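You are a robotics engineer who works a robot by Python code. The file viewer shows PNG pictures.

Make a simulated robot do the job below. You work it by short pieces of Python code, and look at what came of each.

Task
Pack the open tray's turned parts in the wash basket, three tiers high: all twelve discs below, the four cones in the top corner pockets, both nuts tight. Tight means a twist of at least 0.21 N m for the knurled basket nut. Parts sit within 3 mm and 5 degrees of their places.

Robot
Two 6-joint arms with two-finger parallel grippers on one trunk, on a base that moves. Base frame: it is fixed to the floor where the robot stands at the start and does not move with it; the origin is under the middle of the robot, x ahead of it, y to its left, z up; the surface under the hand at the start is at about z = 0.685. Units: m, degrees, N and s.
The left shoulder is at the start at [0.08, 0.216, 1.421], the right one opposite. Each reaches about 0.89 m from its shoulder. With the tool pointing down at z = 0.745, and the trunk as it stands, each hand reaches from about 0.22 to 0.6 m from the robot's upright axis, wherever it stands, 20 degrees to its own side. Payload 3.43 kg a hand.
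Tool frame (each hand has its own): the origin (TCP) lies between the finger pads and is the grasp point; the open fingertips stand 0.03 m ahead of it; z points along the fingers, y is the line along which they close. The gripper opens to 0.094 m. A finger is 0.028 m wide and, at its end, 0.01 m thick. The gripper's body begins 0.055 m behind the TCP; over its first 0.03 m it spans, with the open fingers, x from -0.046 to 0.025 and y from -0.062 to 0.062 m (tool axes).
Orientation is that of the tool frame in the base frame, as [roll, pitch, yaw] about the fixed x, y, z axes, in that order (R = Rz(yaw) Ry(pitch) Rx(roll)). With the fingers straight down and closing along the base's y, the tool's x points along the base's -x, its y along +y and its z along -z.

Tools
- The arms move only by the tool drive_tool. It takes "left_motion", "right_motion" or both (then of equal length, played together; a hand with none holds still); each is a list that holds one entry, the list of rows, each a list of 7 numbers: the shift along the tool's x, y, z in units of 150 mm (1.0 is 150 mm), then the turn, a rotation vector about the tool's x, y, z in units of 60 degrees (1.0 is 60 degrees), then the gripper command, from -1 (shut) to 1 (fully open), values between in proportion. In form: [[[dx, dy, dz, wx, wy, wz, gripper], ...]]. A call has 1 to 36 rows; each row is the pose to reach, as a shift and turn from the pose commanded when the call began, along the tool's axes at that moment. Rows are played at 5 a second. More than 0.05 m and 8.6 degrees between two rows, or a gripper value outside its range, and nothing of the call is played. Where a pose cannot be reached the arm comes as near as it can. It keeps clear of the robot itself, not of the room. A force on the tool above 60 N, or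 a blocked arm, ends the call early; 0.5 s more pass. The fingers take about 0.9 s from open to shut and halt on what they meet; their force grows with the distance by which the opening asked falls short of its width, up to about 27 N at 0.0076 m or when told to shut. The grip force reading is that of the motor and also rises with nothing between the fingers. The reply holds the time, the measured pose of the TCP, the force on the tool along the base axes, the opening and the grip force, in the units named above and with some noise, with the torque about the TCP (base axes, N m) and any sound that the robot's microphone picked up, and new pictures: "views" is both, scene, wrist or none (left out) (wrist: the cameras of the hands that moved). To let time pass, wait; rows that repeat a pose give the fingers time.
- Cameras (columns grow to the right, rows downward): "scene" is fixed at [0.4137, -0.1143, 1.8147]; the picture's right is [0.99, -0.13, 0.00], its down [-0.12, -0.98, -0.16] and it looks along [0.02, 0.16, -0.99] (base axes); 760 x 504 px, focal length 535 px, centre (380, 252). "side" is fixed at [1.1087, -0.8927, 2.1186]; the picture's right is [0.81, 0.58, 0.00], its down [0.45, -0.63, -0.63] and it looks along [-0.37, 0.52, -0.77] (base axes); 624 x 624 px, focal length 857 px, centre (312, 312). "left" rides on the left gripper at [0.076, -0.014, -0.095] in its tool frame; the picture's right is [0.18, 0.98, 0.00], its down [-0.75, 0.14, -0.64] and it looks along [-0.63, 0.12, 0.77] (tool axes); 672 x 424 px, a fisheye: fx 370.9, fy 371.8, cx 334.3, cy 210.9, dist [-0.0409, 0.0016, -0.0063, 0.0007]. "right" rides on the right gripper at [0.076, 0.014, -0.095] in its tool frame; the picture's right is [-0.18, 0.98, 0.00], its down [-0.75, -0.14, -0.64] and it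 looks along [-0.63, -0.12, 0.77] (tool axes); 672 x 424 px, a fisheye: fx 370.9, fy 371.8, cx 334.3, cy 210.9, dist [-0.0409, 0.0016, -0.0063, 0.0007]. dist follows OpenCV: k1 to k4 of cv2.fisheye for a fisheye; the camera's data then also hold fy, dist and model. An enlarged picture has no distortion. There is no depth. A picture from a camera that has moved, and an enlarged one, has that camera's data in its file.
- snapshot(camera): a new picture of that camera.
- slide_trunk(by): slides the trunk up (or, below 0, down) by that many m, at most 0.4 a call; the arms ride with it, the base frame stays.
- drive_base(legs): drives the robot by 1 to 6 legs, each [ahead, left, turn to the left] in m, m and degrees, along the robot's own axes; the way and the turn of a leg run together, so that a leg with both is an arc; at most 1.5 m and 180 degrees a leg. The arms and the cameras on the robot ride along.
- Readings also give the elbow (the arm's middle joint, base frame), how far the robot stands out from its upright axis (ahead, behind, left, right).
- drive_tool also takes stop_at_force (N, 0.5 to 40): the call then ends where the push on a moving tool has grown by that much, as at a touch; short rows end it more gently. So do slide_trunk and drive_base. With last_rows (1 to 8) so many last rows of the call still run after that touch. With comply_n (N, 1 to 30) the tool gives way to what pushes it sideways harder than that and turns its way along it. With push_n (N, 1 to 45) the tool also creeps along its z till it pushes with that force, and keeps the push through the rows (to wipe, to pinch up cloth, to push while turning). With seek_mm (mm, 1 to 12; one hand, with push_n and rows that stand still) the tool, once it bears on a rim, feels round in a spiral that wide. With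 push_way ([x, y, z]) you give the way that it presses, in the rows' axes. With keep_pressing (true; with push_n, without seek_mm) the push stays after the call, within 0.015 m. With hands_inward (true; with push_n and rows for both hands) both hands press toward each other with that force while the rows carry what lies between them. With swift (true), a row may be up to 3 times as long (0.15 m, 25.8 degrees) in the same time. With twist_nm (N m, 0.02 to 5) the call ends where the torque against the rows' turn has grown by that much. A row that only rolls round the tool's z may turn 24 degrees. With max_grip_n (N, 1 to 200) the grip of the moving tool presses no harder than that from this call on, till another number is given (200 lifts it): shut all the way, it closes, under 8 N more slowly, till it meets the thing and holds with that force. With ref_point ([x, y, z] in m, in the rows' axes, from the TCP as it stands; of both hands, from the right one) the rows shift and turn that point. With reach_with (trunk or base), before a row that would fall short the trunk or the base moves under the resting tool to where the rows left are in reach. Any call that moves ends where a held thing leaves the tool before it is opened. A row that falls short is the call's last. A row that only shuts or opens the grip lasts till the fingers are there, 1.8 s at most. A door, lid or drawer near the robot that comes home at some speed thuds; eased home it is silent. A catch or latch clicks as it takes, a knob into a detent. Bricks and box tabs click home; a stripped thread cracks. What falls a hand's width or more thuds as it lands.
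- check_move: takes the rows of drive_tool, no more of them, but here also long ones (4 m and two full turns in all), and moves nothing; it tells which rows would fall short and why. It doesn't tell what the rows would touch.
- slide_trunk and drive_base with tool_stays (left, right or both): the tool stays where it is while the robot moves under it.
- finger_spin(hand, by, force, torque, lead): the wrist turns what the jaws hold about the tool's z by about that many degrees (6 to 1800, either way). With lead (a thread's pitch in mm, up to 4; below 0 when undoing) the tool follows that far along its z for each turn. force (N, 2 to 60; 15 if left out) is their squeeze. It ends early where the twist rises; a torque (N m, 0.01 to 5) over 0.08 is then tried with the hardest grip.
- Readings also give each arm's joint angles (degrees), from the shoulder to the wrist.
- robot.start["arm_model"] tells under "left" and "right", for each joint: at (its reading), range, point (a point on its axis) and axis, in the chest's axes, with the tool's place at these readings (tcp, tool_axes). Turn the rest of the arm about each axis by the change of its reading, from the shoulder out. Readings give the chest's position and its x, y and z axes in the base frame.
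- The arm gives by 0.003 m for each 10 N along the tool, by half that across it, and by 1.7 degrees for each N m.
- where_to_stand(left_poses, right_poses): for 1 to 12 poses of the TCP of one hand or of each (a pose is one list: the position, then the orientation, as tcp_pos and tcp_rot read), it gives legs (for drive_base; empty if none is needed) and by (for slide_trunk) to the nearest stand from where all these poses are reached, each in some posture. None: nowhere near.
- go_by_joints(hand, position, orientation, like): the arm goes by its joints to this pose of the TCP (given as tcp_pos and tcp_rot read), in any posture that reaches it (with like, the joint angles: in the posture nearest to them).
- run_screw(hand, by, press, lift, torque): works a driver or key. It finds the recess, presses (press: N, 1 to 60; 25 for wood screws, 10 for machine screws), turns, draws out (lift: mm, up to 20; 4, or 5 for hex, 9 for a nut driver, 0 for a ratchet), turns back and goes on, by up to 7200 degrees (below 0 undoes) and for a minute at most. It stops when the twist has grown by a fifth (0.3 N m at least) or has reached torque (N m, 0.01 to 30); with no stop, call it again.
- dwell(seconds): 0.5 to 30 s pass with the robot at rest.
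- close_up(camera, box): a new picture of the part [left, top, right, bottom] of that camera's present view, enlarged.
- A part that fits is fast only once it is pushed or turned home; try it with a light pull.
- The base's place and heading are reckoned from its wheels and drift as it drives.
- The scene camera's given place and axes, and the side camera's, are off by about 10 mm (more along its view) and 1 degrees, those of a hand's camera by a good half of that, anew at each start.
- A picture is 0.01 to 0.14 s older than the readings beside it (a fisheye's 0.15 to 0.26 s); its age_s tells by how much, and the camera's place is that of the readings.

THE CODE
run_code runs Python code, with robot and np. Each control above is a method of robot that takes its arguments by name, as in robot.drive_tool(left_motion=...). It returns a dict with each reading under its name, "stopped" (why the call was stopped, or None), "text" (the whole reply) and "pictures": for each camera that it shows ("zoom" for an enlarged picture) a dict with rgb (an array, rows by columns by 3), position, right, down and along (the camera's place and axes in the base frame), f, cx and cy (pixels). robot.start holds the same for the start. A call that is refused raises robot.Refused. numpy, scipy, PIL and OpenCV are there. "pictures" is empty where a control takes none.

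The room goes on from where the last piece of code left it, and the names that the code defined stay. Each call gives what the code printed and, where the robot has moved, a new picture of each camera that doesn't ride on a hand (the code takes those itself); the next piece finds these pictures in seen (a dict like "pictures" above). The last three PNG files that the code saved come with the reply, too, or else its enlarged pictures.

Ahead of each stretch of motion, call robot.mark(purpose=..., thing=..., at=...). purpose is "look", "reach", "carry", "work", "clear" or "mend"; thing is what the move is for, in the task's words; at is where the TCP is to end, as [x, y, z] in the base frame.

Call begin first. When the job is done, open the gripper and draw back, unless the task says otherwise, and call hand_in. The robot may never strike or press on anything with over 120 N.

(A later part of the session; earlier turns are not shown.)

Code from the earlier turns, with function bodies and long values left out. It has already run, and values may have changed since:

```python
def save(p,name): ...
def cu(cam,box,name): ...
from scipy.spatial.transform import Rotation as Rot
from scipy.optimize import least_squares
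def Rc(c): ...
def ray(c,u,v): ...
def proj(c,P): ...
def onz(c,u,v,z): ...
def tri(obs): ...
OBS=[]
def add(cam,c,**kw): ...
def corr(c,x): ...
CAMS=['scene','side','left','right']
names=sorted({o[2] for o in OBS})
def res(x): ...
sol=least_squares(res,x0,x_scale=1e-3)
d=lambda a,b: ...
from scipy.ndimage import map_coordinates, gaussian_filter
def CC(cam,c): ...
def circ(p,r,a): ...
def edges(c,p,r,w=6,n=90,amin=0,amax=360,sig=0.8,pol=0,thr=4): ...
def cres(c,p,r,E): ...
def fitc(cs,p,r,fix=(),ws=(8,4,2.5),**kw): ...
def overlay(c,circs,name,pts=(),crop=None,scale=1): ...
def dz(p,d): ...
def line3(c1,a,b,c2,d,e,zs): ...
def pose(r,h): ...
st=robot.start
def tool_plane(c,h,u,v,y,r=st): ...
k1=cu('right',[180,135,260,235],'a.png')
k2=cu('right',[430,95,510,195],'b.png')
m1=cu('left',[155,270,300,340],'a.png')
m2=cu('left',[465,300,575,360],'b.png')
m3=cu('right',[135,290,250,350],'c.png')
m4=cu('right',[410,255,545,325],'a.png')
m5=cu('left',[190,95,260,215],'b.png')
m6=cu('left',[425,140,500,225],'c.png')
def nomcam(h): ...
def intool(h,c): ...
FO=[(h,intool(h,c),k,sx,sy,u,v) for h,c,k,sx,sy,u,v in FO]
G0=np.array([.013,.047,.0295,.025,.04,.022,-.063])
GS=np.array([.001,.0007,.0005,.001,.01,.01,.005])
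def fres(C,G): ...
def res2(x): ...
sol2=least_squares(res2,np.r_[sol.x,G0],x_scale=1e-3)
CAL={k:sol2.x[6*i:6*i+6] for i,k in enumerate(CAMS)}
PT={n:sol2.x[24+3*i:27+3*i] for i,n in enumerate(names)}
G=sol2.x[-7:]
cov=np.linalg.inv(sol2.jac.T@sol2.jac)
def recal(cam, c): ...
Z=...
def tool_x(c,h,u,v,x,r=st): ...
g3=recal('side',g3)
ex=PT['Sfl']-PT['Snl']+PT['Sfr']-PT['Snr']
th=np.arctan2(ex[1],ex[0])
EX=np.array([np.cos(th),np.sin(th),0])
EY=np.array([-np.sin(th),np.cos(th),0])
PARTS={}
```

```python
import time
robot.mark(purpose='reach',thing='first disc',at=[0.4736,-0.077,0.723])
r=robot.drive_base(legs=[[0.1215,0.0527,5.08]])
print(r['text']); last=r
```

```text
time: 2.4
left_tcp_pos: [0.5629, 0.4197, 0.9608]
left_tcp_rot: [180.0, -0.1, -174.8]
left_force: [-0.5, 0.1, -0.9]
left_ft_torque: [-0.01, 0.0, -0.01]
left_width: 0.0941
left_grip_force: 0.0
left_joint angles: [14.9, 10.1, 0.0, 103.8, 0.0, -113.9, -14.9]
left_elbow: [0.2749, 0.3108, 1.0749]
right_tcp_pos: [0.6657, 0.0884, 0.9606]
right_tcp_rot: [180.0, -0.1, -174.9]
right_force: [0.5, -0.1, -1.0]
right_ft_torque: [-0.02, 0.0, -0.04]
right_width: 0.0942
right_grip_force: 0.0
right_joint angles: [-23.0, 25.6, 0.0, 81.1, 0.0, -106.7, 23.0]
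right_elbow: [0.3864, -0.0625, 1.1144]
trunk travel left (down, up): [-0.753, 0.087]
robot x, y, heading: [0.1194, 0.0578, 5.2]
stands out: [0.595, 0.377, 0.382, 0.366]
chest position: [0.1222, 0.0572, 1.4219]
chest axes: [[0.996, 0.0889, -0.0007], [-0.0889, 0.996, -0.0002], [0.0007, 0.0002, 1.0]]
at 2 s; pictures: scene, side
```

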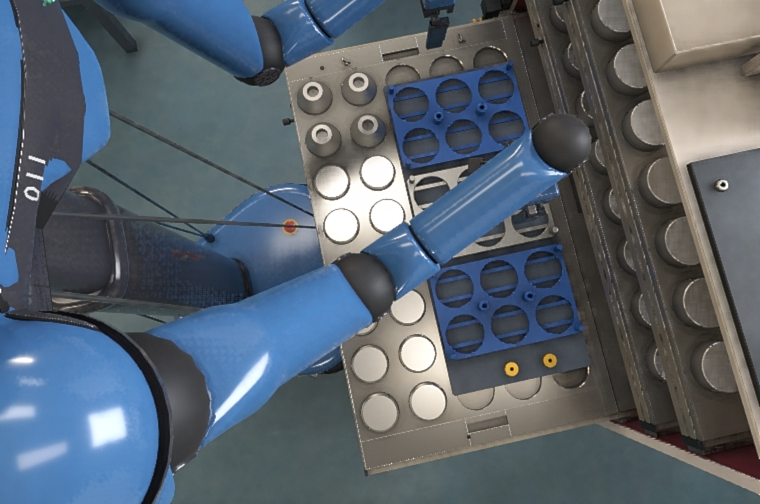

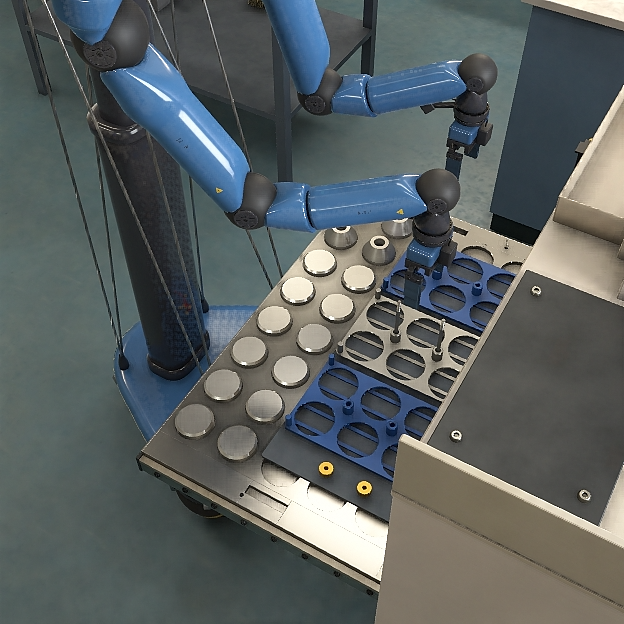

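```python
src='''
def mkview(cam,c,stop,feats=None):
    c=dict(c); c.pop('_g',None)
    return dict(cam=cam,c=c,stop=stop,feats=feats)
M={}  # parameters
PRI={}
for k in CAMS:
    s=1 if k in('scene','side') else .6
    M['cal_'+k]=CAL[k].copy(); PRI['cal_'+k]=(np.zeros(6),np.r_[np.array([.007,.007,.012])*s,[np.radians(.7)*s]*3])
M['G']=G.copy(); PRI['G']=(G0,GS)
M['drift']=np.zeros(3); PRI['drift']=(np.zeros(3),np.array([.01,.01,.02]))
M['S']=np.r_[((PT['rod1']+PT['rod2'])/2)[:2],th]; M['L']=np.r_[((PT['SL1']+PT['SL2'])/2)[:2],th]; M['R']=np.r_[((PT['SR1']+PT['SR2'])/2)[:2],th]
M['tier']=np.array([.7083,.095,.0396,.7075,.7025,.0391,.0391]) # plate z, pitch, steel r, blue near z, blue far z, blue near r, blue far r
M['disc']=np.array([.707,.034]); M['cone']=np.array([.7288,.021]); M['nut']=np.array([.7155,.013])
for n,p in PARTS.items(): M[n]=p[:2].copy()
M['nut1']=PT['nut1'][:2].copy(); M['nut2']=PT['nut2'][:2].copy()
def hole(m,t,i,j):
    x,y,a=m[t]; p=m['tier'][1]
    return np.array([x+np.cos(a)*i*p-np.sin(a)*j*p/2,y+np.sin(a)*i*p+np.cos(a)*j*p/2])
def feat(m,f):
    if isinstance(f,tuple):
        t,i,j,s=f; T=m['tier']
        z,r={'t':(T[0],T[2]),'n':(T[3],T[5]),'f':(T[4],T[6])}[s]
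        return np.r_[hole(m,t,i,j),z],r
    k='nut' if f[0]=='n' else 'cone' if f[1] in '12' else 'disc'
    return np.r_[m[f],m[k][0]],m[k][1]
def camW(m,v):
    c=v['c']; c={k:x for k,x in c.items() if k not in('rgb','_g')}
    if v['cam'] in('left','right'):
        c=corr(c,m['cal_'+v['cam']])
        key='pn_%s_%s'%(v['cam'],v['stop'])
        if key in m: c=corr(c,m[key])
        if v['stop']!=0:
            d=m['drift']; R=Rot.from_rotvec([0,0,d[2]]).as_matrix(); o=np.array([.55,.05,0])
            c['position']=R@(c['position']-o)+o+[d[0],d[1],0]
            for k in('right','down','along'): c[k]=R@c[k]
    else:
        n=st['pictures'][v['cam']]
        for k in('position','right','down','along'): c[k]=n[k]
        c=corr(c,m['cal_'+v['cam']])
    return c
def camI(m,v):
    c=camW(m,v); c['rgb']=v['c']['rgb']
    if '_g' not in v: v['_g']=gaussian_filter(c['rgb'].astype(np.float32),(.8,.8,0))
    c['_g']=v['_g']; return c
def allfeats():
    F=[k for k in M if k in PARTS or k in('nut1','nut2')]
    for t in 'SLR':
        for i in(-1,0,1):
            for j in(-1,1): F+=[(t,i,j,'t')] if t=='S' else [(t,i,j,'n'),(t,i,j,'f')]
    return F
GONE=set()
def detect(v,wmm):
    c=camI(M,v); out=[]
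    if v['feats'] is None: v['feats']=[f for f in allfeats() if (f if not isinstance(f,tuple) else f[0]) not in GONE and (not isinstance(f,tuple) or f[:3] not in GONE)]
    for f in v['feats']:
        p,r=feat(M,f); d=p-c['position']
        if d@c['along']<0.3*np.linalg.norm(d) or -d[2]/np.linalg.norm(d)<.55: continue
        u=proj(c,p)[0]; H,W=c['rgb'].shape[:2]
        if not(0<u[0]<W and 0<u[1]<H): continue
        ppm=c['f']/(d@c['along'])/1000
        az=np.degrees(np.arctan2(d[1],d[0])); kw=dict(n=48)
        if isinstance(f,tuple) and f[3]=='n': kw=dict(amin=az+105,amax=az+255,n=20)
        if isinstance(f,tuple) and f[3]=='f':
            if -d[2]/np.linalg.norm(d)>.96: continue
            kw=dict(amin=az-60,amax=az+60,n=16)
        E=edges(c,p,r,w=max(wmm*ppm,2),thr=3,**kw)
        if len(E)>=kw['n']*.6: out.append((f,E,ppm))
    v['E']=out
def vres(m,v):
    if not v['E']: return np.zeros(0)
    c=camW(m,v); P=[];W=[]
    for f,E,ppm in v['E']:
        p,r=feat(m,f); P.append(circ(p,r,E[:,0])); W.append(np.full(len(E),1/np.hypot(.4,ppm*(.3 if isinstance(f,tuple) else .15))))
    E=np.concatenate([e[1] for e in v['E']])
    return np.sum((proj(c,np.concatenate(P))-E[:,1:3])*E[:,3:5],1)*np.concatenate(W)
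def BA(keys,views,sched=(2.5,1.2,.8),redetect=None,verbose=True):
    keys=list(keys)
    for v in views:
        if v['cam'] in('left','right'):
            k='pn_%s_%s'%(v['cam'],v['stop'])
            if k not in M: M[k]=np.zeros(6); PRI[k]=(np.zeros(6),np.r_[[.0005]*3,[np.radians(.05)]*3])
            if k not in keys: keys.append(k)
    sz=np.cumsum([0]+[len(M[k]) for k in keys])
    def un(x):
        m=dict(M)
        for i,k in enumerate(keys): m[k]=x[sz[i]:sz[i+1]]
        return m
    def extra(m):
        r=[(m[k]-PRI[k][0])/PRI[k][1] for k in keys if k in PRI and k!='G']
        r.append(np.array(fres({h:m['cal_'+h] for h in('left','right')},m['G'])))
        for fn in EXTRA: r.append(np.atleast_1d(fn(m)))
        return np.concatenate(r)
    x=np.concatenate([M[k] for k in keys])
    def deps(v):
        D={'cal_'+v['cam'],'pn_%s_%s'%(v['cam'],v['stop']),'tier','disc','cone','nut'}
        if v['stop']!=0: D.add('drift')
        for f,_,_ in v['E']: D.add(f[0] if isinstance(f,tuple) else f)
        return D
    for w in sched:
        for v in views:
            if redetect is None or any(v is q for q in redetect): detect(v,w)
        for it in range(3):
            m=un(x); N=len(x); A=np.zeros((N,N)); b=np.zeros(N)
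            for v in views+[None]:
                fn=(lambda m:vres(m,v)) if v is not None else extra
                r0=fn(m)
                if len(r0)==0: continue
                D=deps(v) if v is not None else {k for k in keys if k.startswith('cal_') or k in('G','disc','tier','drift','S','cone','nut')}
                J=np.zeros((len(r0),N))
                for i,k in enumerate(keys):
                    if k in D:
                        for j in range(sz[i],sz[i+1]):
                            xx=x.copy(); xx[j]+=1e-6; J[:,j]=(fn(un(xx))-r0)/1e-6
                    elif v is None and k in PRI:
                        o=sum(len(M[q]) for q in keys[:i] if q in PRI and q!='G')
                        for j in range(len(M[k])): J[o+j,sz[i]+j]=1/PRI[k][1][j]
                ww=1/(1+(r0/(1.0*max(1,w)))**2)/6 if v is not None else np.ones(len(r0))
                A+=J.T@(J*ww[:,None]); b+=J.T@(ww*r0)
            A+=np.eye(N)*1e3; x=x-np.linalg.solve(A,b)
        M.update({k:q.copy() for k,q in un(x).items() if k in keys})
    sd_=np.sqrt(np.diag(np.linalg.inv(A))); SD={k:sd_[sz[i]:sz[i+1]] for i,k in enumerate(keys)}
    if verbose:
        for k in keys:
            if k.startswith('cal_') or k.startswith('pn_'): print(k,(M[k][:3]*1e3).round(1),np.degrees(M[k][3:]).round(2),'+-',(SD[k][:3]*1e3).round(1),np.degrees(SD[k][3:]).round(2))
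            elif k in('drift','S','L','R','tier','disc','cone','nut','G'): print(k,M[k],'+-',SD[k])
        print([ (v['cam'][0],v['stop'],len(v['E']),round(float(np.median(np.abs(vres(M,v)))),2)) for v in views if v['E']])
    return SD
EXTRA=[]
def zoom(cam,box,stop,keep=True):
    p=robot.close_up(camera=cam,box=[int(b) for b in box])['pictures']['zoom']; v=mkview(cam,p,stop)
    if keep: VIEWS.append(v)
    return v
def show(v,name,extra=(),pts=()):
    c=camI(M,v); overlay(c,[feat(M,f) for f,_,_ in v.get('E',[])]+list(extra),name,pts=pts)
'''
exec(src)
VIEWS=[mkview(k,globals()[n],0) for k,ns in dict(scene='z1 z2 z4 s6',side='z3 s1 s2 s3 s4 s5',left='h1 h2 h5 h6',right='h3 h4 h7').items() for n in ns.split()]
ALL=lambda:[k for k in M if not k.startswith('pn_')]
t=time.time(); SD=BA(ALL(),VIEWS); print(time.time()-t)
n0=len(VIEWS)
a=zoom('left',[130,0,380,170],1); b=zoom('right',[200,0,460,220],1); c=zoom('right',[60,20,260,200],1); d_=zoom('right',[440,0,640,130],1); e=zoom('left',[0,0,170,190],1)
zoom('scene',[290,70,420,250],0); zoom('side',[290,225,410,330],0)
SD=BA(['drift'],VIEWS[n0:n0+5],sched=(7,4,2,1))
show(a,'a.png');show(b,'b.png');show(c,'c.png')
```

```text
cal_scene [-7.5  0.3 -1.5] [-1.04  0.32 -0.11] +- [1.8 1.5 2. ] [0.07 0.08 0.06]
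cal_side [-1.3  3.1  1.2] [0.75 0.16 0.4 ] +- [1.8 2.1 4. ] [0.04 0.05 0.05]
cal_left [-6.5 -0.4 -4.2] [-0.34  0.25 -0.27] +- [0.2 0.4 1.7] [0.06 0.06 0.04]
cal_right [-2.1  1.8 -8.3] [0.12 0.28 0.28] +- [0.1 0.4 1.8] [0.06 0.06 0.04]
G [ 0.0134  0.0469  0.0295  0.0236  0.0387  0.0212 -0.0626] +- [0.0002 0.0005 0.0005 0.0004 0.0005 0.0003 0.0011]
drift [0. 0. 0.] +- [0.0095 0.0095 0.0169]
S [0.656  0.1129 0.0869] +- [0.0013 0.0004 0.0012]
L [0.6384 0.3176 0.0875] +- [0.0013 0.0006 0.0012]
R [ 0.6743 -0.0915  0.0877] +- [0.0014 0.0007 0.0012]
tier [0.7072 0.0951 0.0397 0.7081 0.7025 0.04   0.0396] +- [0.0021 0.0003 0.0001 0.0021 0.0022 0.0001 0.0002]
disc [0.7048 0.034 ] +- [0.0021 0.0001]
cone [0.7276 0.0211] +- [0.0021 0.0001]
nut [0.7146 0.0132] +- [0.0021 0.0001]
pn_left_0 [-0.  -0.4  0. ] [-0.    0.04  0.04] +- [0.5 0.4 0.4] [0.05 0.05 0.04]
pn_right_0 [ 0.1  0.4 -0. ] [-0.    0.    0.01] +- [0.5 0.4 0.4] [0.05 0.04 0.04]
[('s', 0, 15, 0.45), ('s', 0, 12, 0.32), ('s', 0, 17, 0.39), ('s', 0, 13, 0.31), ('s', 0, 22, 0.45), ('s', 0, 7, 0.37), ('s', 0, 6, 0.26), ('s', 0, 8, 0.44), ('s', 0, 6, 0.22), ('s', 0, 6, 0.23), ('l', 0, 8, 0.49), ('l', 0, 4, 0.34), ('l', 0, 16, 0.31), ('l', 0, 8, 0.32), ('r', 0, 5, 0.45), ('r', 0, 11, 0.33), ('r', 0, 15, 0.37)]
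9.304908275604248
drift [-0.0021  0.0005  0.0018] +- [0.0004 0.0004 0.0006]
pn_left_1 [-0.3 -0.7 -0.1] [ 0.07 -0.03  0.05] +- [0.4 0.3 0.3] [0.03 0.03 0.03]
pn_right_1 [0.5 0.4 0.2] [-0.04  0.01 -0.02] +- [0.4 0.3 0.3] [0.04 0.03 0.03]
[('l', 1, 9, 0.56), ('r', 1, 6, 0.52), ('r', 1, 12, 0.32), ('r', 1, 8, 0.39), ('l', 1, 20, 0.37)]
at 2 s; pictures: a.png, b.png, c.png
```

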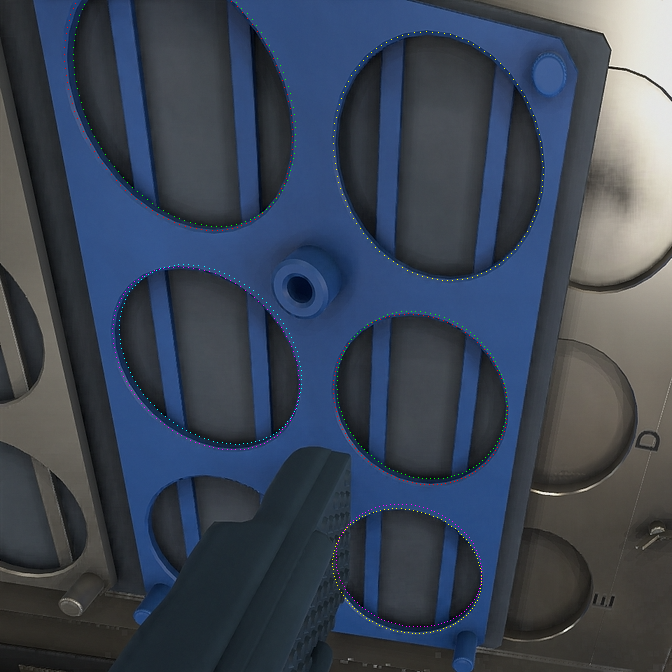

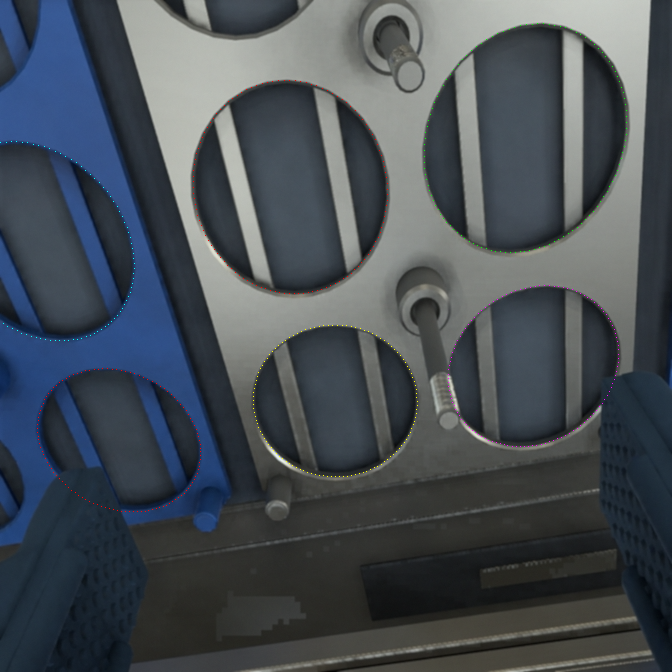

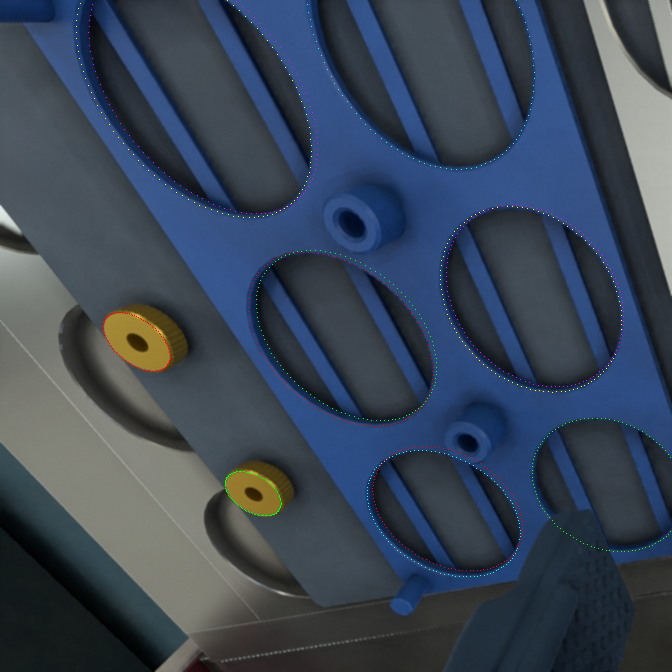

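```python
SD=BA(ALL(),VIEWS,sched=(1.2,.8))
src2='''
def toB(P):
    d=M['drift']; R=Rot.from_rotvec([0,0,d[2]]).as_matrix(); o=np.array([.55,.05,0]); return R.T@(np.array(P,float)-o-[d[0],d[1],0])+o
def toW(P):
    d=M['drift']; R=Rot.from_rotvec([0,0,d[2]]).as_matrix(); o=np.array([.55,.05,0]); return R@(np.array(P,float)-o)+o+[d[0],d[1],0]
def axes():
    a=M['S'][2]-M['drift'][2]; return np.array([np.cos(a),np.sin(a),0]),np.array([-np.sin(a),np.cos(a),0]),a
def Rdown(a): return Rot.from_rotvec([0,0,a]).as_matrix()@np.diag([-1.,1,-1])
UP=np.array([0,0,1.])
def atz(p,z): return np.array([p[0],p[1],z])
def partB(n,z): return toB(np.r_[M[n],z])
def holeB(t,i,j,z): return toB(np.r_[hole(M,t,i,j),z])
def gcmd(w): return float(np.clip(2*w/.094-1,-1,1))
def dense(pts,rad):
    pts=[np.array(p,float) for p in pts]; out=[pts[0]]
    if np.isscalar(rad): rad=[rad]*(len(pts)-2)
    for k in range(1,len(pts)-1):
        a,b,c=pts[k-1],pts[k],pts[k+1]; la=np.linalg.norm(b-a); lc=np.linalg.norm(c-b)
        ra=rc=rad[k-1]
        if not np.isscalar(ra): ra,rc=ra
        ra=min(ra,np.linalg.norm(b-out[-1])); rc=min(rc,lc*(1 if k==len(pts)-2 else .5))
        p=b+(a-b)/la*ra; q=b+(c-b)/lc*rc
        for t in np.linspace(0,1,25): out.append((1-t)**2*p+2*t*(1-t)*b+t*t*q)
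    out.append(pts[-1]); out=np.array(out); fine=[out[0]]
    for a,b in zip(out[:-1],out[1:]):
        n=int(np.ceil(np.linalg.norm(b-a)/.001))
        for t in np.arange(1,n+1)/max(n,1): fine.append(a+(b-a)*t)
    return np.array(fine)
def timed(pts,rad=.03,vmax=.042,acc=.014,n=None,nmin=1):
    D=dense(pts,rad)
    if len(D)<3: 
        n=n or nmin; s=np.arange(1,n+1)/n; return np.array(pts[0])+s[:,None]*(np.array(pts[-1])-pts[0]),s
    ds=np.linalg.norm(np.diff(D,axis=0),axis=1); S=np.r_[0,np.cumsum(ds)]
    T=np.diff(D,axis=0)/ds[:,None]; kap=np.r_[0,np.linalg.norm(np.diff(T,axis=0),axis=1)/ds[1:],0]; kap=np.convolve(kap,np.ones(min(9,len(kap)))/min(9,len(kap)),'same')
    v=np.minimum(vmax,np.sqrt(acc*1.3/np.maximum(kap,1e-6))); v[0]=v[-1]=.002
    for i in range(1,len(v)): v[i]=min(v[i],np.sqrt(v[i-1]**2+2*acc*ds[i-1]))
    for i in range(len(v)-2,-1,-1): v[i]=min(v[i],np.sqrt(v[i+1]**2+2*acc*ds[i]))
    t=np.r_[0,np.cumsum(2*ds/(v[1:]+v[:-1]))]; n=n or max(int(np.ceil(t[-1])),nmin)
    s=np.interp(np.arange(1,n+1)/n*t[-1],t,S)
    return np.stack([np.interp(s,S,D[:,k]) for k in range(3)],1),s/S[-1]
def plan(h,pts,R1=None,g=None,rad=.03,rspan=(0,1),n=None,**kw):
    p0,R0=CMD[h]; R1=R0 if R1 is None else R1; rv=Rot.from_matrix(R0.T@R1).as_rotvec()
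    nmin=int(np.ceil(np.degrees(np.linalg.norm(rv))/7.5/(rspan[1]-rspan[0])*1.15))
    P,s=timed([p0]+list(pts),rad,n=n,nmin=max(nmin,1),**kw); N=len(P)
    f=np.clip((np.arange(1,N+1)/N-rspan[0])/(rspan[1]-rspan[0]),0,1); f=.75*f+.25*(3*f*f-2*f**3)
    g=GR[h] if g is None else g
    rows=[[*map(float,R0.T@(p-p0)/.15),*map(float,np.degrees(rv*a)/60),float(g)] for p,a in zip(P,f)]
    return dict(h=h,rows=rows,P=P,R=R1,g=g)
STOP=[1]
def brief(r,h):
    s='%s t=%.1f pos %s rot %s F %s T %s w %.4f gf %.1f H %.3f q %s'%(h,r['time'],r[h+'_tcp_pos'],r[h+'_tcp_rot'],r[h+'_force'],r[h+'_ft_torque'],r[h+'_width'],r[h+'_grip_force'],r['chest position'][2],r[h+'_joint angles'])
    ex=[l for l in r['text'].split('\\n') if not l.startswith(('time','left_','right_','trunk travel','robot x','stands out','chest '))]
    print(s,'| stopped:',r['stopped'],'|',ex)
def run(*plans,**kw):
    global last
    r=robot.drive_tool(**{p['h']+'_motion':[p['rows']] for p in plans},**kw); last=r; STOP[0]+=1
    for p in plans:
        h=p['h']; GR[h]=p['rows'][-1][6]
        CMD[h]=(p['P'][-1].copy(),p['R']) if not r['stopped'] else (pose(r,h)[0],p['R'] if np.abs(np.array(p['rows'])[:,3:6]).max()<.01 else pose(r,h)[1])
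        brief(r,h); print('   err mm',((pose(r,h)[0]-p['P'][-1])*1e3).round(1),'rows',len(p['rows']))
    return r
def hold(h,g,n=1): return dict(h=h,rows=[[0,0,0,0,0,0,float(g)]]*n,P=np.array([CMD[h][0]]),R=CMD[h][1],g=g)
def chk(*plans):
    r=robot.check_move(**{p['h']+'_motion':[p['rows']] for p in plans}); print(r['text'] if isinstance(r,dict) else r)
def trunk(by,**kw):
    global last
    z0=last['chest position'][2]; r=robot.slide_trunk(by=by,**kw); last=r; STOP[0]+=1
    for h in('left','right'):
        if kw.get('tool_stays') not in(h,'both'): CMD[h]=(CMD[h][0]+UP*by,CMD[h][1])
        brief(r,h); print('   err mm',((pose(r,h)[0]-CMD[h][0])*1e3).round(1))
    return r
def look(h,P,half,keep=True,stop=None):
    c=robot.snapshot(camera=h)['pictures'][h]; v=mkview(h,c,STOP[0] if stop is None else stop); u=proj(camW(M,v),P)[0]
    u=np.clip(u,[12,12],[660,412]); hx=min(half,u[0],672-u[0]); hy=min(half,u[1],424-u[1])
    return zoom(h,[u[0]-hx,u[1]-hy,u[0]+hx,u[1]+hy],v['stop'],keep)
'''
exec(src2)
CMD={h:pose(last,h) for h in('left','right')}; GR={'left':1.,'right':1.}
ex,ey,ya=axes(); RD=Rdown(ya); WOPEN=.0865
pr=plan('right',[partB('B6',.94)],RD,g=gcmd(WOPEN))
pl=plan('left',[partB('B3',.945)-ex*.02+ey*.03],RD,g=gcmd(WOPEN),n=len(pr['rows']))
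chk(pr,pl); print(len(pr['rows']),np.abs(np.diff(pl['P'],axis=0)).max())
```

```text
cal_scene [-7.5 -0.1 -2.6] [-1.06  0.3  -0.09] +- [1.7 1.3 1.6] [0.06 0.07 0.05]
cal_side [-1.6  3.3 -0.2] [0.76 0.16 0.43] +- [1.7 2.  3.2] [0.03 0.05 0.05]
cal_left [-6.5 -0.3 -4.6] [-0.3   0.21 -0.24] +- [0.2 0.4 1.7] [0.05 0.05 0.04]
cal_right [-2.1  1.8 -8.7] [0.12 0.27 0.28] +- [0.1 0.4 1.8] [0.05 0.05 0.04]
G [ 0.0135  0.0471  0.0296  0.0237  0.0388  0.0213 -0.0629] +- [0.0002 0.0005 0.0005 0.0004 0.0005 0.0003 0.0011]
drift [-0.0019  0.0005  0.0019] +- [0.0006 0.0006 0.0009]
S [0.656  0.1128 0.0865] +- [0.0013 0.0004 0.0011]
L [0.6384 0.3177 0.0869] +- [0.0013 0.0006 0.0011]
R [ 0.6741 -0.0918  0.0872] +- [0.0013 0.0007 0.0011]
tier [0.7074 0.0952 0.0397 0.7083 0.7027 0.04   0.0397] +- [0.0021 0.0002 0.0001 0.0021 0.0021 0.0001 0.0002]
disc [0.705  0.0341] +- [0.0021 0.0001]
cone [0.7279 0.0211] +- [0.002  0.0001]
nut [0.7147 0.0132] +- [0.002 0.   ]
pn_left_0 [ 0.1 -0.3  0.1] [-0.04  0.05  0.03] +- [0.4 0.4 0.3] [0.04 0.04 0.04]
pn_right_0 [-0.   0.5 -0.2] [ 0.01 -0.    0.02] +- [0.4 0.4 0.3] [0.04 0.04 0.04]
pn_left_1 [-0.2 -0.7 -0. ] [ 0.04 -0.02  0.04] +- [0.4 0.4 0.4] [0.04 0.04 0.04]
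pn_right_1 [0.4 0.5 0.1] [-0.03  0.01 -0.01] +- [0.4 0.4 0.3] [0.04 0.04 0.04]
[('s', 0, 15, 0.45), ('s', 0, 12, 0.34), ('s', 0, 17, 0.41), ('s', 0, 13, 0.33), ('s', 0, 23, 0.46), ('s', 0, 7, 0.39), ('s', 0, 6, 0.22), ('s', 0, 8, 0.46), ('s', 0, 6, 0.21), ('s', 0, 7, 0.24), ('l', 0, 8, 0.5), ('l', 0, 4, 0.4), ('l', 0, 16, 0.29), ('l', 0, 8, 0.31), ('r', 0, 5, 0.44), ('r', 0, 11, 0.34), ('r', 0, 15, 0.37), ('l', 1, 8, 0.48), ('r', 1, 6, 0.5), ('r', 1, 12, 0.29), ('r', 1, 8, 0.41), ('l', 1, 20, 0.33), ('s', 0, 13, 0.33), ('s', 0, 6, 0.27)]
every row is in reach
9 0.02948737525848255
at 2 s; pictures: scene, side
```

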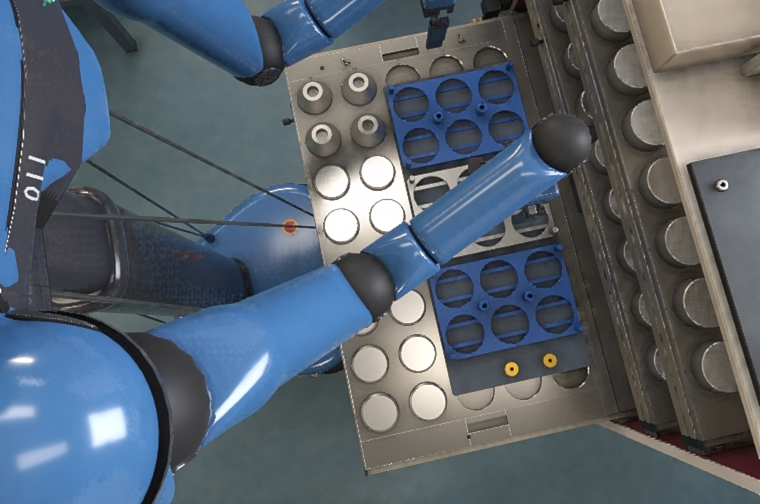

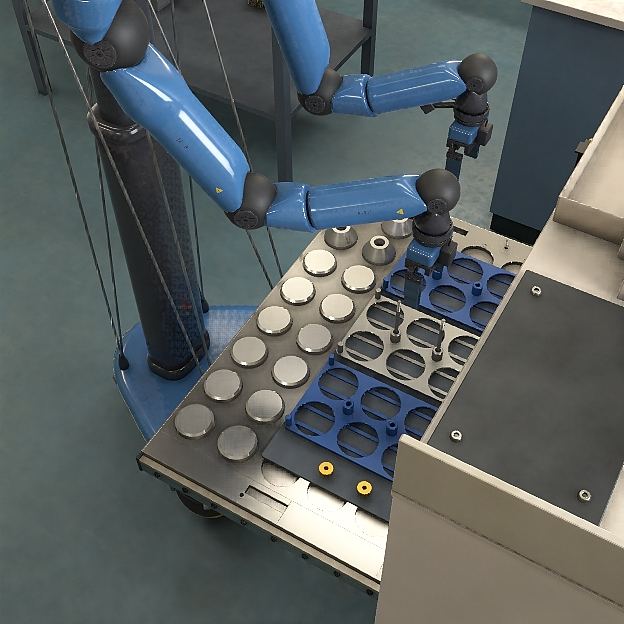

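```python
robot.mark(purpose='reach',thing='first disc',at=partB('B6',.72).tolist())
r=run(pr,pl)
n0=len(VIEWS)
zoom('right',[200,0,460,200],STOP[0]); zoom('right',[440,0,660,200],STOP[0]); zoom('right',[30,0,230,200],STOP[0])
zoom('left',[230,0,470,200],STOP[0]); zoom('left',[30,0,250,200],STOP[0])
r=trunk(-.155)
a=zoom('right',[220,40,460,280],STOP[0]); b=zoom('left',[220,20,460,280],STOP[0]); zoom('right',[200,0,480,120],STOP[0]); zoom('left',[200,0,480,120],STOP[0])
SD=BA([],VIEWS[n0:],sched=(3,1.5))
SD=BA(ALL(),VIEWS,sched=(1.2,.8))
show(a,'a.png');show(b,'b.png')
```

```text
right t=4.7 pos [0.4737, -0.0753, 0.939] rot [180.0, 0.0, -174.9] F [-0.3, 0.2, -1.0] T [-0.01, 0.03, 0.01] w 0.0862 gf 0.1 H 1.421 q [-11.3, -12.6, 0.0, 124.8, 0.0, -112.2, 11.3] | stopped: None | ["left joints allow a turn about the tool's z of: [180.0, -150.0]", "right joints allow a turn about the tool's z of: [160.0, -180.0]"]
   err mm [-1.9  2.1 -1. ] rows 9
left t=4.7 pos [0.4251, 0.2439, 0.9441] rot [-179.9, 0.0, -175.3] F [-0.1, -0.7, 0.3] T [0.02, -0.01, 0.01] w 0.0861 gf 0.0 H 1.421 q [-13.5, -15.5, 0.0, 128.0, 0.1, -112.5, 13.1] | stopped: None | ["left joints allow a turn about the tool's z of: [180.0, -150.0]", "right joints allow a turn about the tool's z of: [160.0, -180.0]"]
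   err mm [-2.7 -0.7 -0.9] rows 9
left t=7.2 pos [0.4254, 0.2433, 0.7912] rot [180.0, 0.1, -175.3] F [-0.2, 0.3, -0.1] T [-0.01, -0.02, 0.02] w 0.0861 gf 0.1 H 1.266 q [-13.5, -15.5, 0.0, 128.1, 0.0, -112.6, 13.1] | stopped: None | []
   err mm [-2.4 -1.3  1.2]
right t=7.2 pos [0.474, -0.0755, 0.7852] rot [180.0, 0.0, -174.9] F [0.4, 0.1, 0.4] T [-0.01, -0.01, 0.02] w 0.0862 gf 0.0 H 1.266 q [-11.4, -12.5, 0.0, 124.8, 0.0, -112.3, 11.4] | stopped: None | []
   err mm [-1.6  1.9  0.2]
pn_right_2 [ 0.  -0.1 -0.6] [-0.04  0.09  0.08] +- [0.1 0.2 0.1] [0.03 0.01 0.01]
pn_left_2 [ 1.  -0.2 -1.9] [-0.05 -0.09  0.04] +- [0.2 0.2 0.2] [0.03 0.02 0.02]
pn_right_3 [ 0.5 -0.  -1.1] [ 0.    0.02 -0.  ] +- [0.2 0.2 0.2] [0.05 0.05 0.05]
pn_left_3 [ 0.6 -1.6 -0.5] [ 0.05  0.02 -0.  ] +- [0.2 0.2 0.2] [0.05 0.05 0.04]
[('r', 2, 7, 0.3), ('r', 2, 11, 0.34), ('r', 2, 3, 0.2), ('l', 2, 7, 0.36), ('l', 2, 14, 0.32), ('r', 3, 3, 0.44), ('l', 3, 3, 0.42), ('r', 3, 1, 0.37), ('l', 3, 2, 0.45)]
cal_scene [-8.3 -0.2 -2. ] [-1.05  0.33 -0.1 ] +- [1.6 1.2 1.3] [0.06 0.07 0.05]
cal_side [-1.7  2.8  1.4] [0.76 0.16 0.41] +- [1.5 1.6 1.9] [0.03 0.04 0.04]
cal_left [-6.4 -0.4 -5.2] [-0.36  0.19 -0.25] +- [0.2 0.4 1.5] [0.04 0.04 0.03]
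cal_right [-2.2  1.7 -9.3] [0.02 0.33 0.3 ] +- [0.1 0.4 1.5] [0.04 0.04 0.03]
G [ 0.0135  0.0472  0.0296  0.0239  0.0389  0.0213 -0.0632] +- [0.0002 0.0005 0.0005 0.0004 0.0004 0.0002 0.001 ]
drift [-0.0029  0.0007  0.0017] +- [0.0004 0.0004 0.0007]
S [0.6556 0.1129 0.0867] +- [0.001  0.0004 0.001 ]
L [0.6379 0.3175 0.0873] +- [0.001  0.0005 0.001 ]
R [ 0.6737 -0.0915  0.0871] +- [0.0011 0.0005 0.001 ]
tier [0.708  0.0951 0.0397 0.7088 0.7032 0.04   0.0396] +- [0.0016 0.0001 0.0001 0.0016 0.0016 0.0001 0.0002]
disc [0.7055 0.034 ] +- [0.0016 0.    ]
cone [0.7285 0.0211] +- [0.0016 0.    ]
nut [0.7153 0.0132] +- [0.0016 0.    ]
pn_left_0 [ 0.  -0.4  0.3] [-0.01  0.07  0.03] +- [0.4 0.3 0.3] [0.04 0.04 0.03]
pn_right_0 [ 0.   0.3 -0. ] [ 0.06 -0.03  0.01] +- [0.4 0.3 0.3] [0.04 0.04 0.04]
pn_left_1 [-0.7 -0.5  0.4] [0.05 0.01 0.01] +- [0.3 0.3 0.3] [0.04 0.03 0.03]
pn_right_1 [0.2 0.6 0.5] [-0.03 -0.01 -0.03] +- [0.3 0.3 0.3] [0.04 0.03 0.03]
pn_right_2 [0.  0.3 0. ] [-0.04  0.06  0.06] +- [0.3 0.3 0.3] [0.04 0.03 0.03]
pn_left_2 [ 0.4  0.2 -1.2] [-0.05 -0.06  0.02] +- [0.3 0.3 0.3] [0.04 0.03 0.03]
pn_right_3 [ 0.5  0.6 -0.3] [-0.02  0.02 -0.  ] +- [0.3 0.3 0.3] [0.05 0.05 0.05]
pn_left_3 [ 0.2 -1.1  0.1] [ 0.04  0.01 -0.  ] +- [0.3 0.3 0.3] [0.05 0.05 0.04]
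[('s', 0, 15, 0.47), ('s', 0, 12, 0.37), ('s', 0, 17, 0.43), ('s', 0, 13, 0.36), ('s', 0, 23, 0.45), ('s', 0, 7, 0.37), ('s', 0, 6, 0.2), ('s', 0, 8, 0.45), ('s', 0, 6, 0.18), ('s', 0, 7, 0.22), ('l', 0, 8, 0.49), ('l', 0, 4, 0.39), ('l', 0, 16, 0.26), ('l', 0, 8, 0.33), ('r', 0, 5, 0.45), ('r', 0, 11, 0.37), ('r', 0, 16, 0.4), ('l', 1, 8, 0.52), ('r', 1, 6, 0.52), ('r', 1, 12, 0.32), ('r', 1, 9, 0.35), ('l', 1, 20, 0.34), ('s', 0, 13, 0.37), ('s', 0, 6, 0.24), ('r', 2, 9, 0.27), ('r', 2, 14, 0.34), ('r', 2, 3, 0.18), ('l', 2, 7, 0.34), ('l', 2, 14, 0.27), ('r', 3, 3, 0.34), ('l', 3, 2, 0.27), ('r', 3, 1, 0.23), ('l', 3, 2, 0.25)]
at 7 s; pictures: scene, side, a.png, b.png
```

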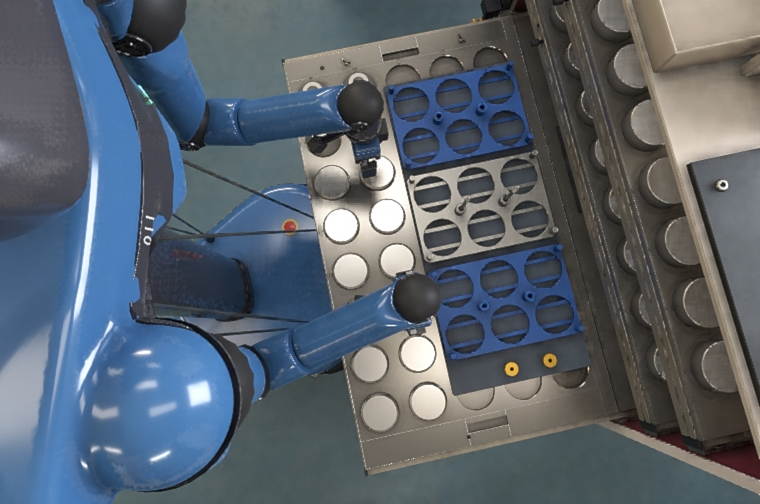

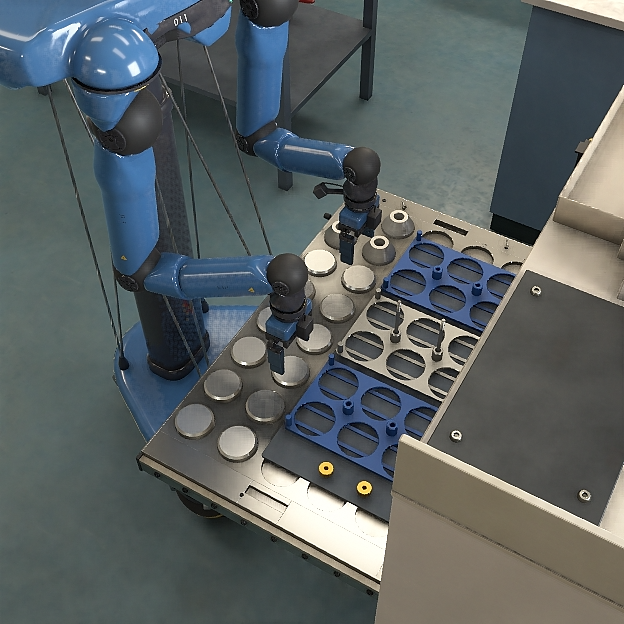

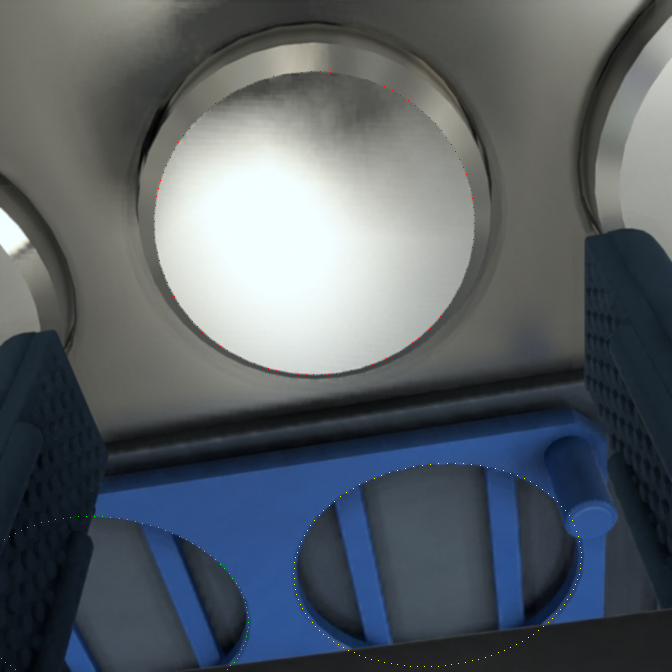

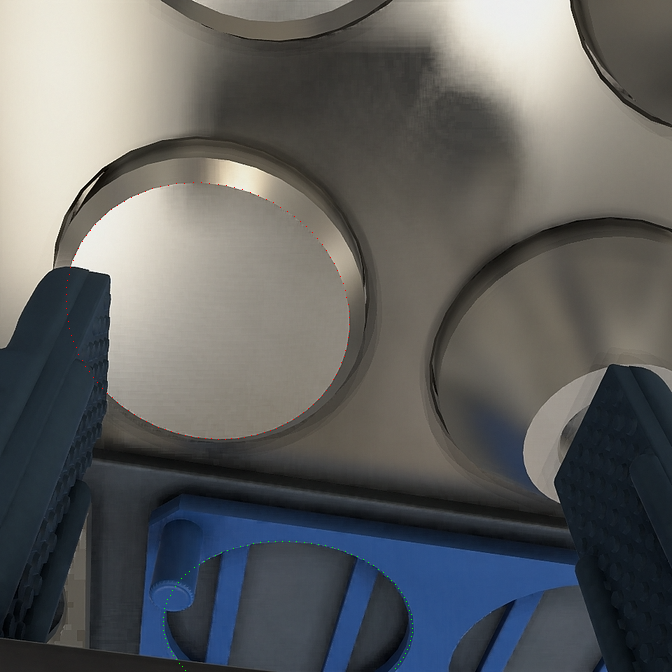

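```python
def meas(h,r=None):
    return pose(r or last,h)
CMD['right']=(np.array([0.4738,-0.0754,0.7846]),RD)
CMD['left']=(np.array([0.4253,0.2436,0.7901]),Rdown(np.radians(4.7)))
ex,ey,ya=axes(); RD=Rdown(ya)
print(partB('B6',.73))
r=run(plan('right',[partB('B6',.745),partB('B6',.727)],RD,rad=.01))
a=zoom('right',[220,100,460,290],STOP[0]); 
r=run(plan('right',[partB('B6',.713)],vmax=.002),stop_at_force=3)
print(r['text'])
b=zoom('right',[220,100,460,290],STOP[0]); 
SD=BA([],[a,b],sched=(2,1)); show(b,'a.png')
q=cu('side',[250,325,330,405],'b.png')
```

```text
[ 0.4763 -0.0774  0.73  ]
right t=8.3 pos [0.4763, -0.0771, 0.7255] rot [180.0, -0.1, -174.9] F [-0.5, 0.2, -0.6] T [0.0, 0.03, 0.01] w 0.0862 gf 0.1 H 1.266 q [-10.6, -14.0, 0.0, 115.2, 0.0, -101.4, 10.6] | stopped: None | ["right joints allow a turn about the tool's z of: [160.0, -180.0]"]
   err mm [-0.   0.3 -1.5] rows 4
right t=9.5 pos [0.4755, -0.0777, 0.724] rot [180.0, 0.0, -174.9] F [0.3, 0.0, 0.8] T [-0.01, 0.02, -0.02] w 0.0862 gf 0.0 H 1.266 q [-10.6, -14.0, 0.0, 115.0, 0.0, -101.0, 10.6] | stopped: stopped in row 3 (right hand): the force on the tool changed by as much as was asked; the commanded pose now lies on the row's line, as far along as the tool got | ["right joints allow a turn about the tool's z of: [160.0, -180.0]", "stopped in row 3 (right hand): the force on the tool changed by as much as was asked; the commanded pose now lies on the row's line, as far along as the tool got"]
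   err mm [-0.8 -0.3 11. ] rows 8
time: 9.5
left_tcp_pos: [0.4252, 0.2433, 0.7907]
left_tcp_rot: [180.0, 0.0, -175.3]
left_force: [0.4, 1.0, 0.2]
left_ft_torque: [0.0, -0.01, -0.02]
left_width: 0.0861
left_grip_force: 0.0
left_joint angles: [-13.5, -15.5, 0.0, 128.0, 0.0, -112.5, 13.1]
left_elbow: [0.1216, 0.2873, 0.9075]
right_tcp_pos: [0.4755, -0.0777, 0.724]
right_tcp_rot: [180.0, 0.0, -174.9]
right_force: [0.3, 0.0, 0.8]
right_ft_torque: [-0.01, 0.02, -0.02]
right_width: 0.0862
right_grip_force: 0.0
right_joint angles: [-10.6, -14.0, 0.0, 115.0, 0.0, -101.0, 10.6]
right_elbow: [0.1668, -0.1624, 0.9035]
right joints allow a turn about the tool's z of: [160.0, -180.0]
trunk travel left (down, up): [-0.598, 0.242]
robot x, y, heading: [0.1193, 0.0577, 5.2]
stands out: [0.389, 0.377, 0.366, 0.366]
chest position: [0.1212, 0.0577, 1.2657]
chest axes: [[0.996, 0.0888, 0.0], [-0.0888, 0.996, 0.0], [0.0, 0.0, 1.0]]
stopped in row 3 (right hand): the force on the tool changed by as much as was asked; the commanded pose now lies on the row's line, as far along as the tool got
pn_right_4 [ 0.2  0.9 -0.9] [-0.03  0.01  0.  ] +- [0.2 0.2 0.4] [0.05 0.05 0.05]
pn_right_5 [-0.  -0.3  0.5] [ 0.01 -0.   -0.  ] +- [0.2 0.2 0.2] [0.05 0.05 0.05]
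[('r', 4, 1, 1.93), ('r', 5, 1, 0.22)]
at 9 s; pictures: scene, side, a.png, b.png
```

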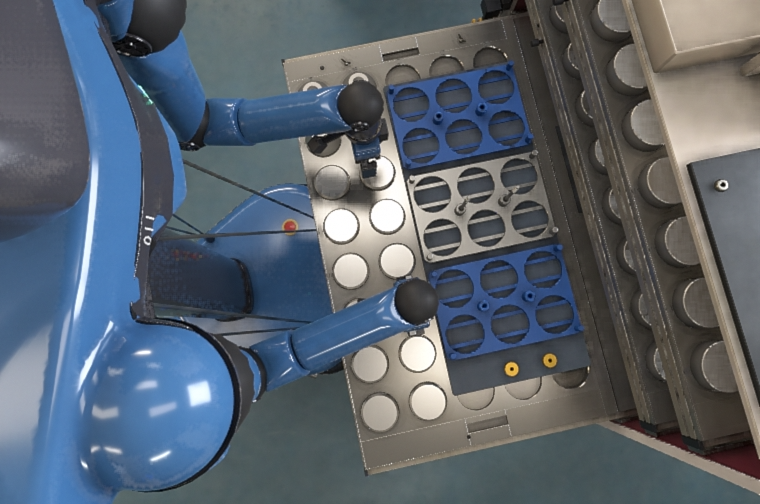

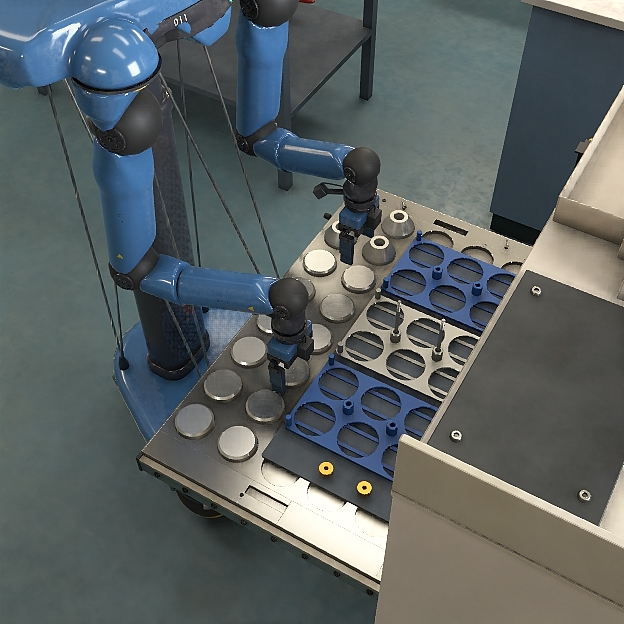

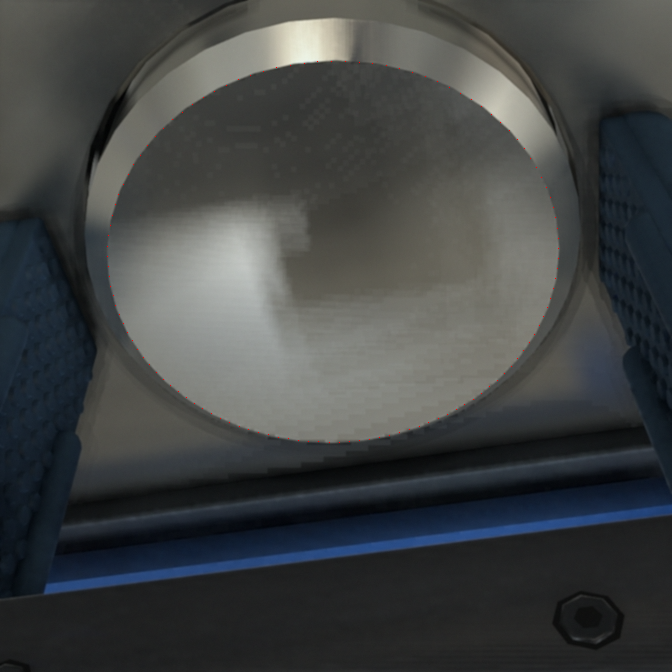

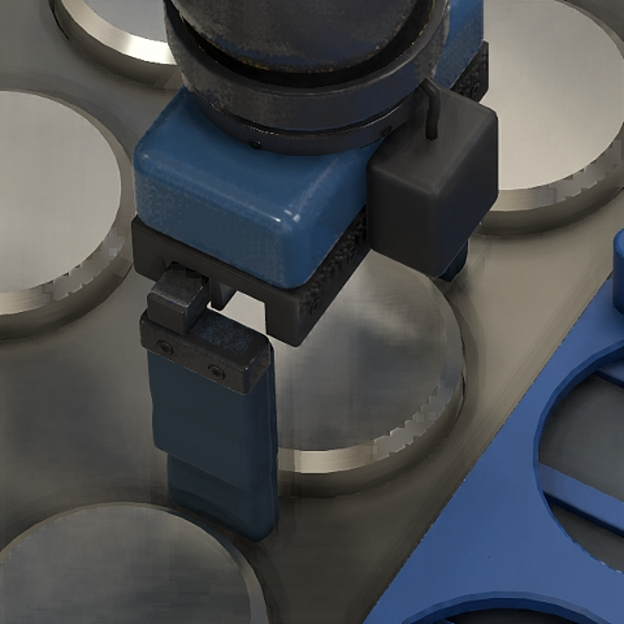

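```python
v1=zoom('right',[180,130,290,240],STOP[0],False); v2=zoom('right',[400,95,500,195],STOP[0],False)
vs=zoom('side',[262,368,302,408],0,False)
for v,nm in((v1,'a.png'),(v2,'b.png'),(vs,'c.png')):
    c=camI(M,v); p=np.r_[M['B6'],M['disc'][0]]
    pt,Rt=meas('right'); pt=toW(pt)
    tips=[pt+Rt@np.array([sx*.0135,sy*(.0431+o),.03]) for sx in(-1,1) for sy in(-1,1) for o in(0,.01)]
    overlay(c,[(p,.034),(dz(p,-.0055),.038),(dz(p,-.0155),.039)],nm,pts=tips,scale=1.3)
```

```text
at 9 s; pictures: a.png, b.png, c.png
```

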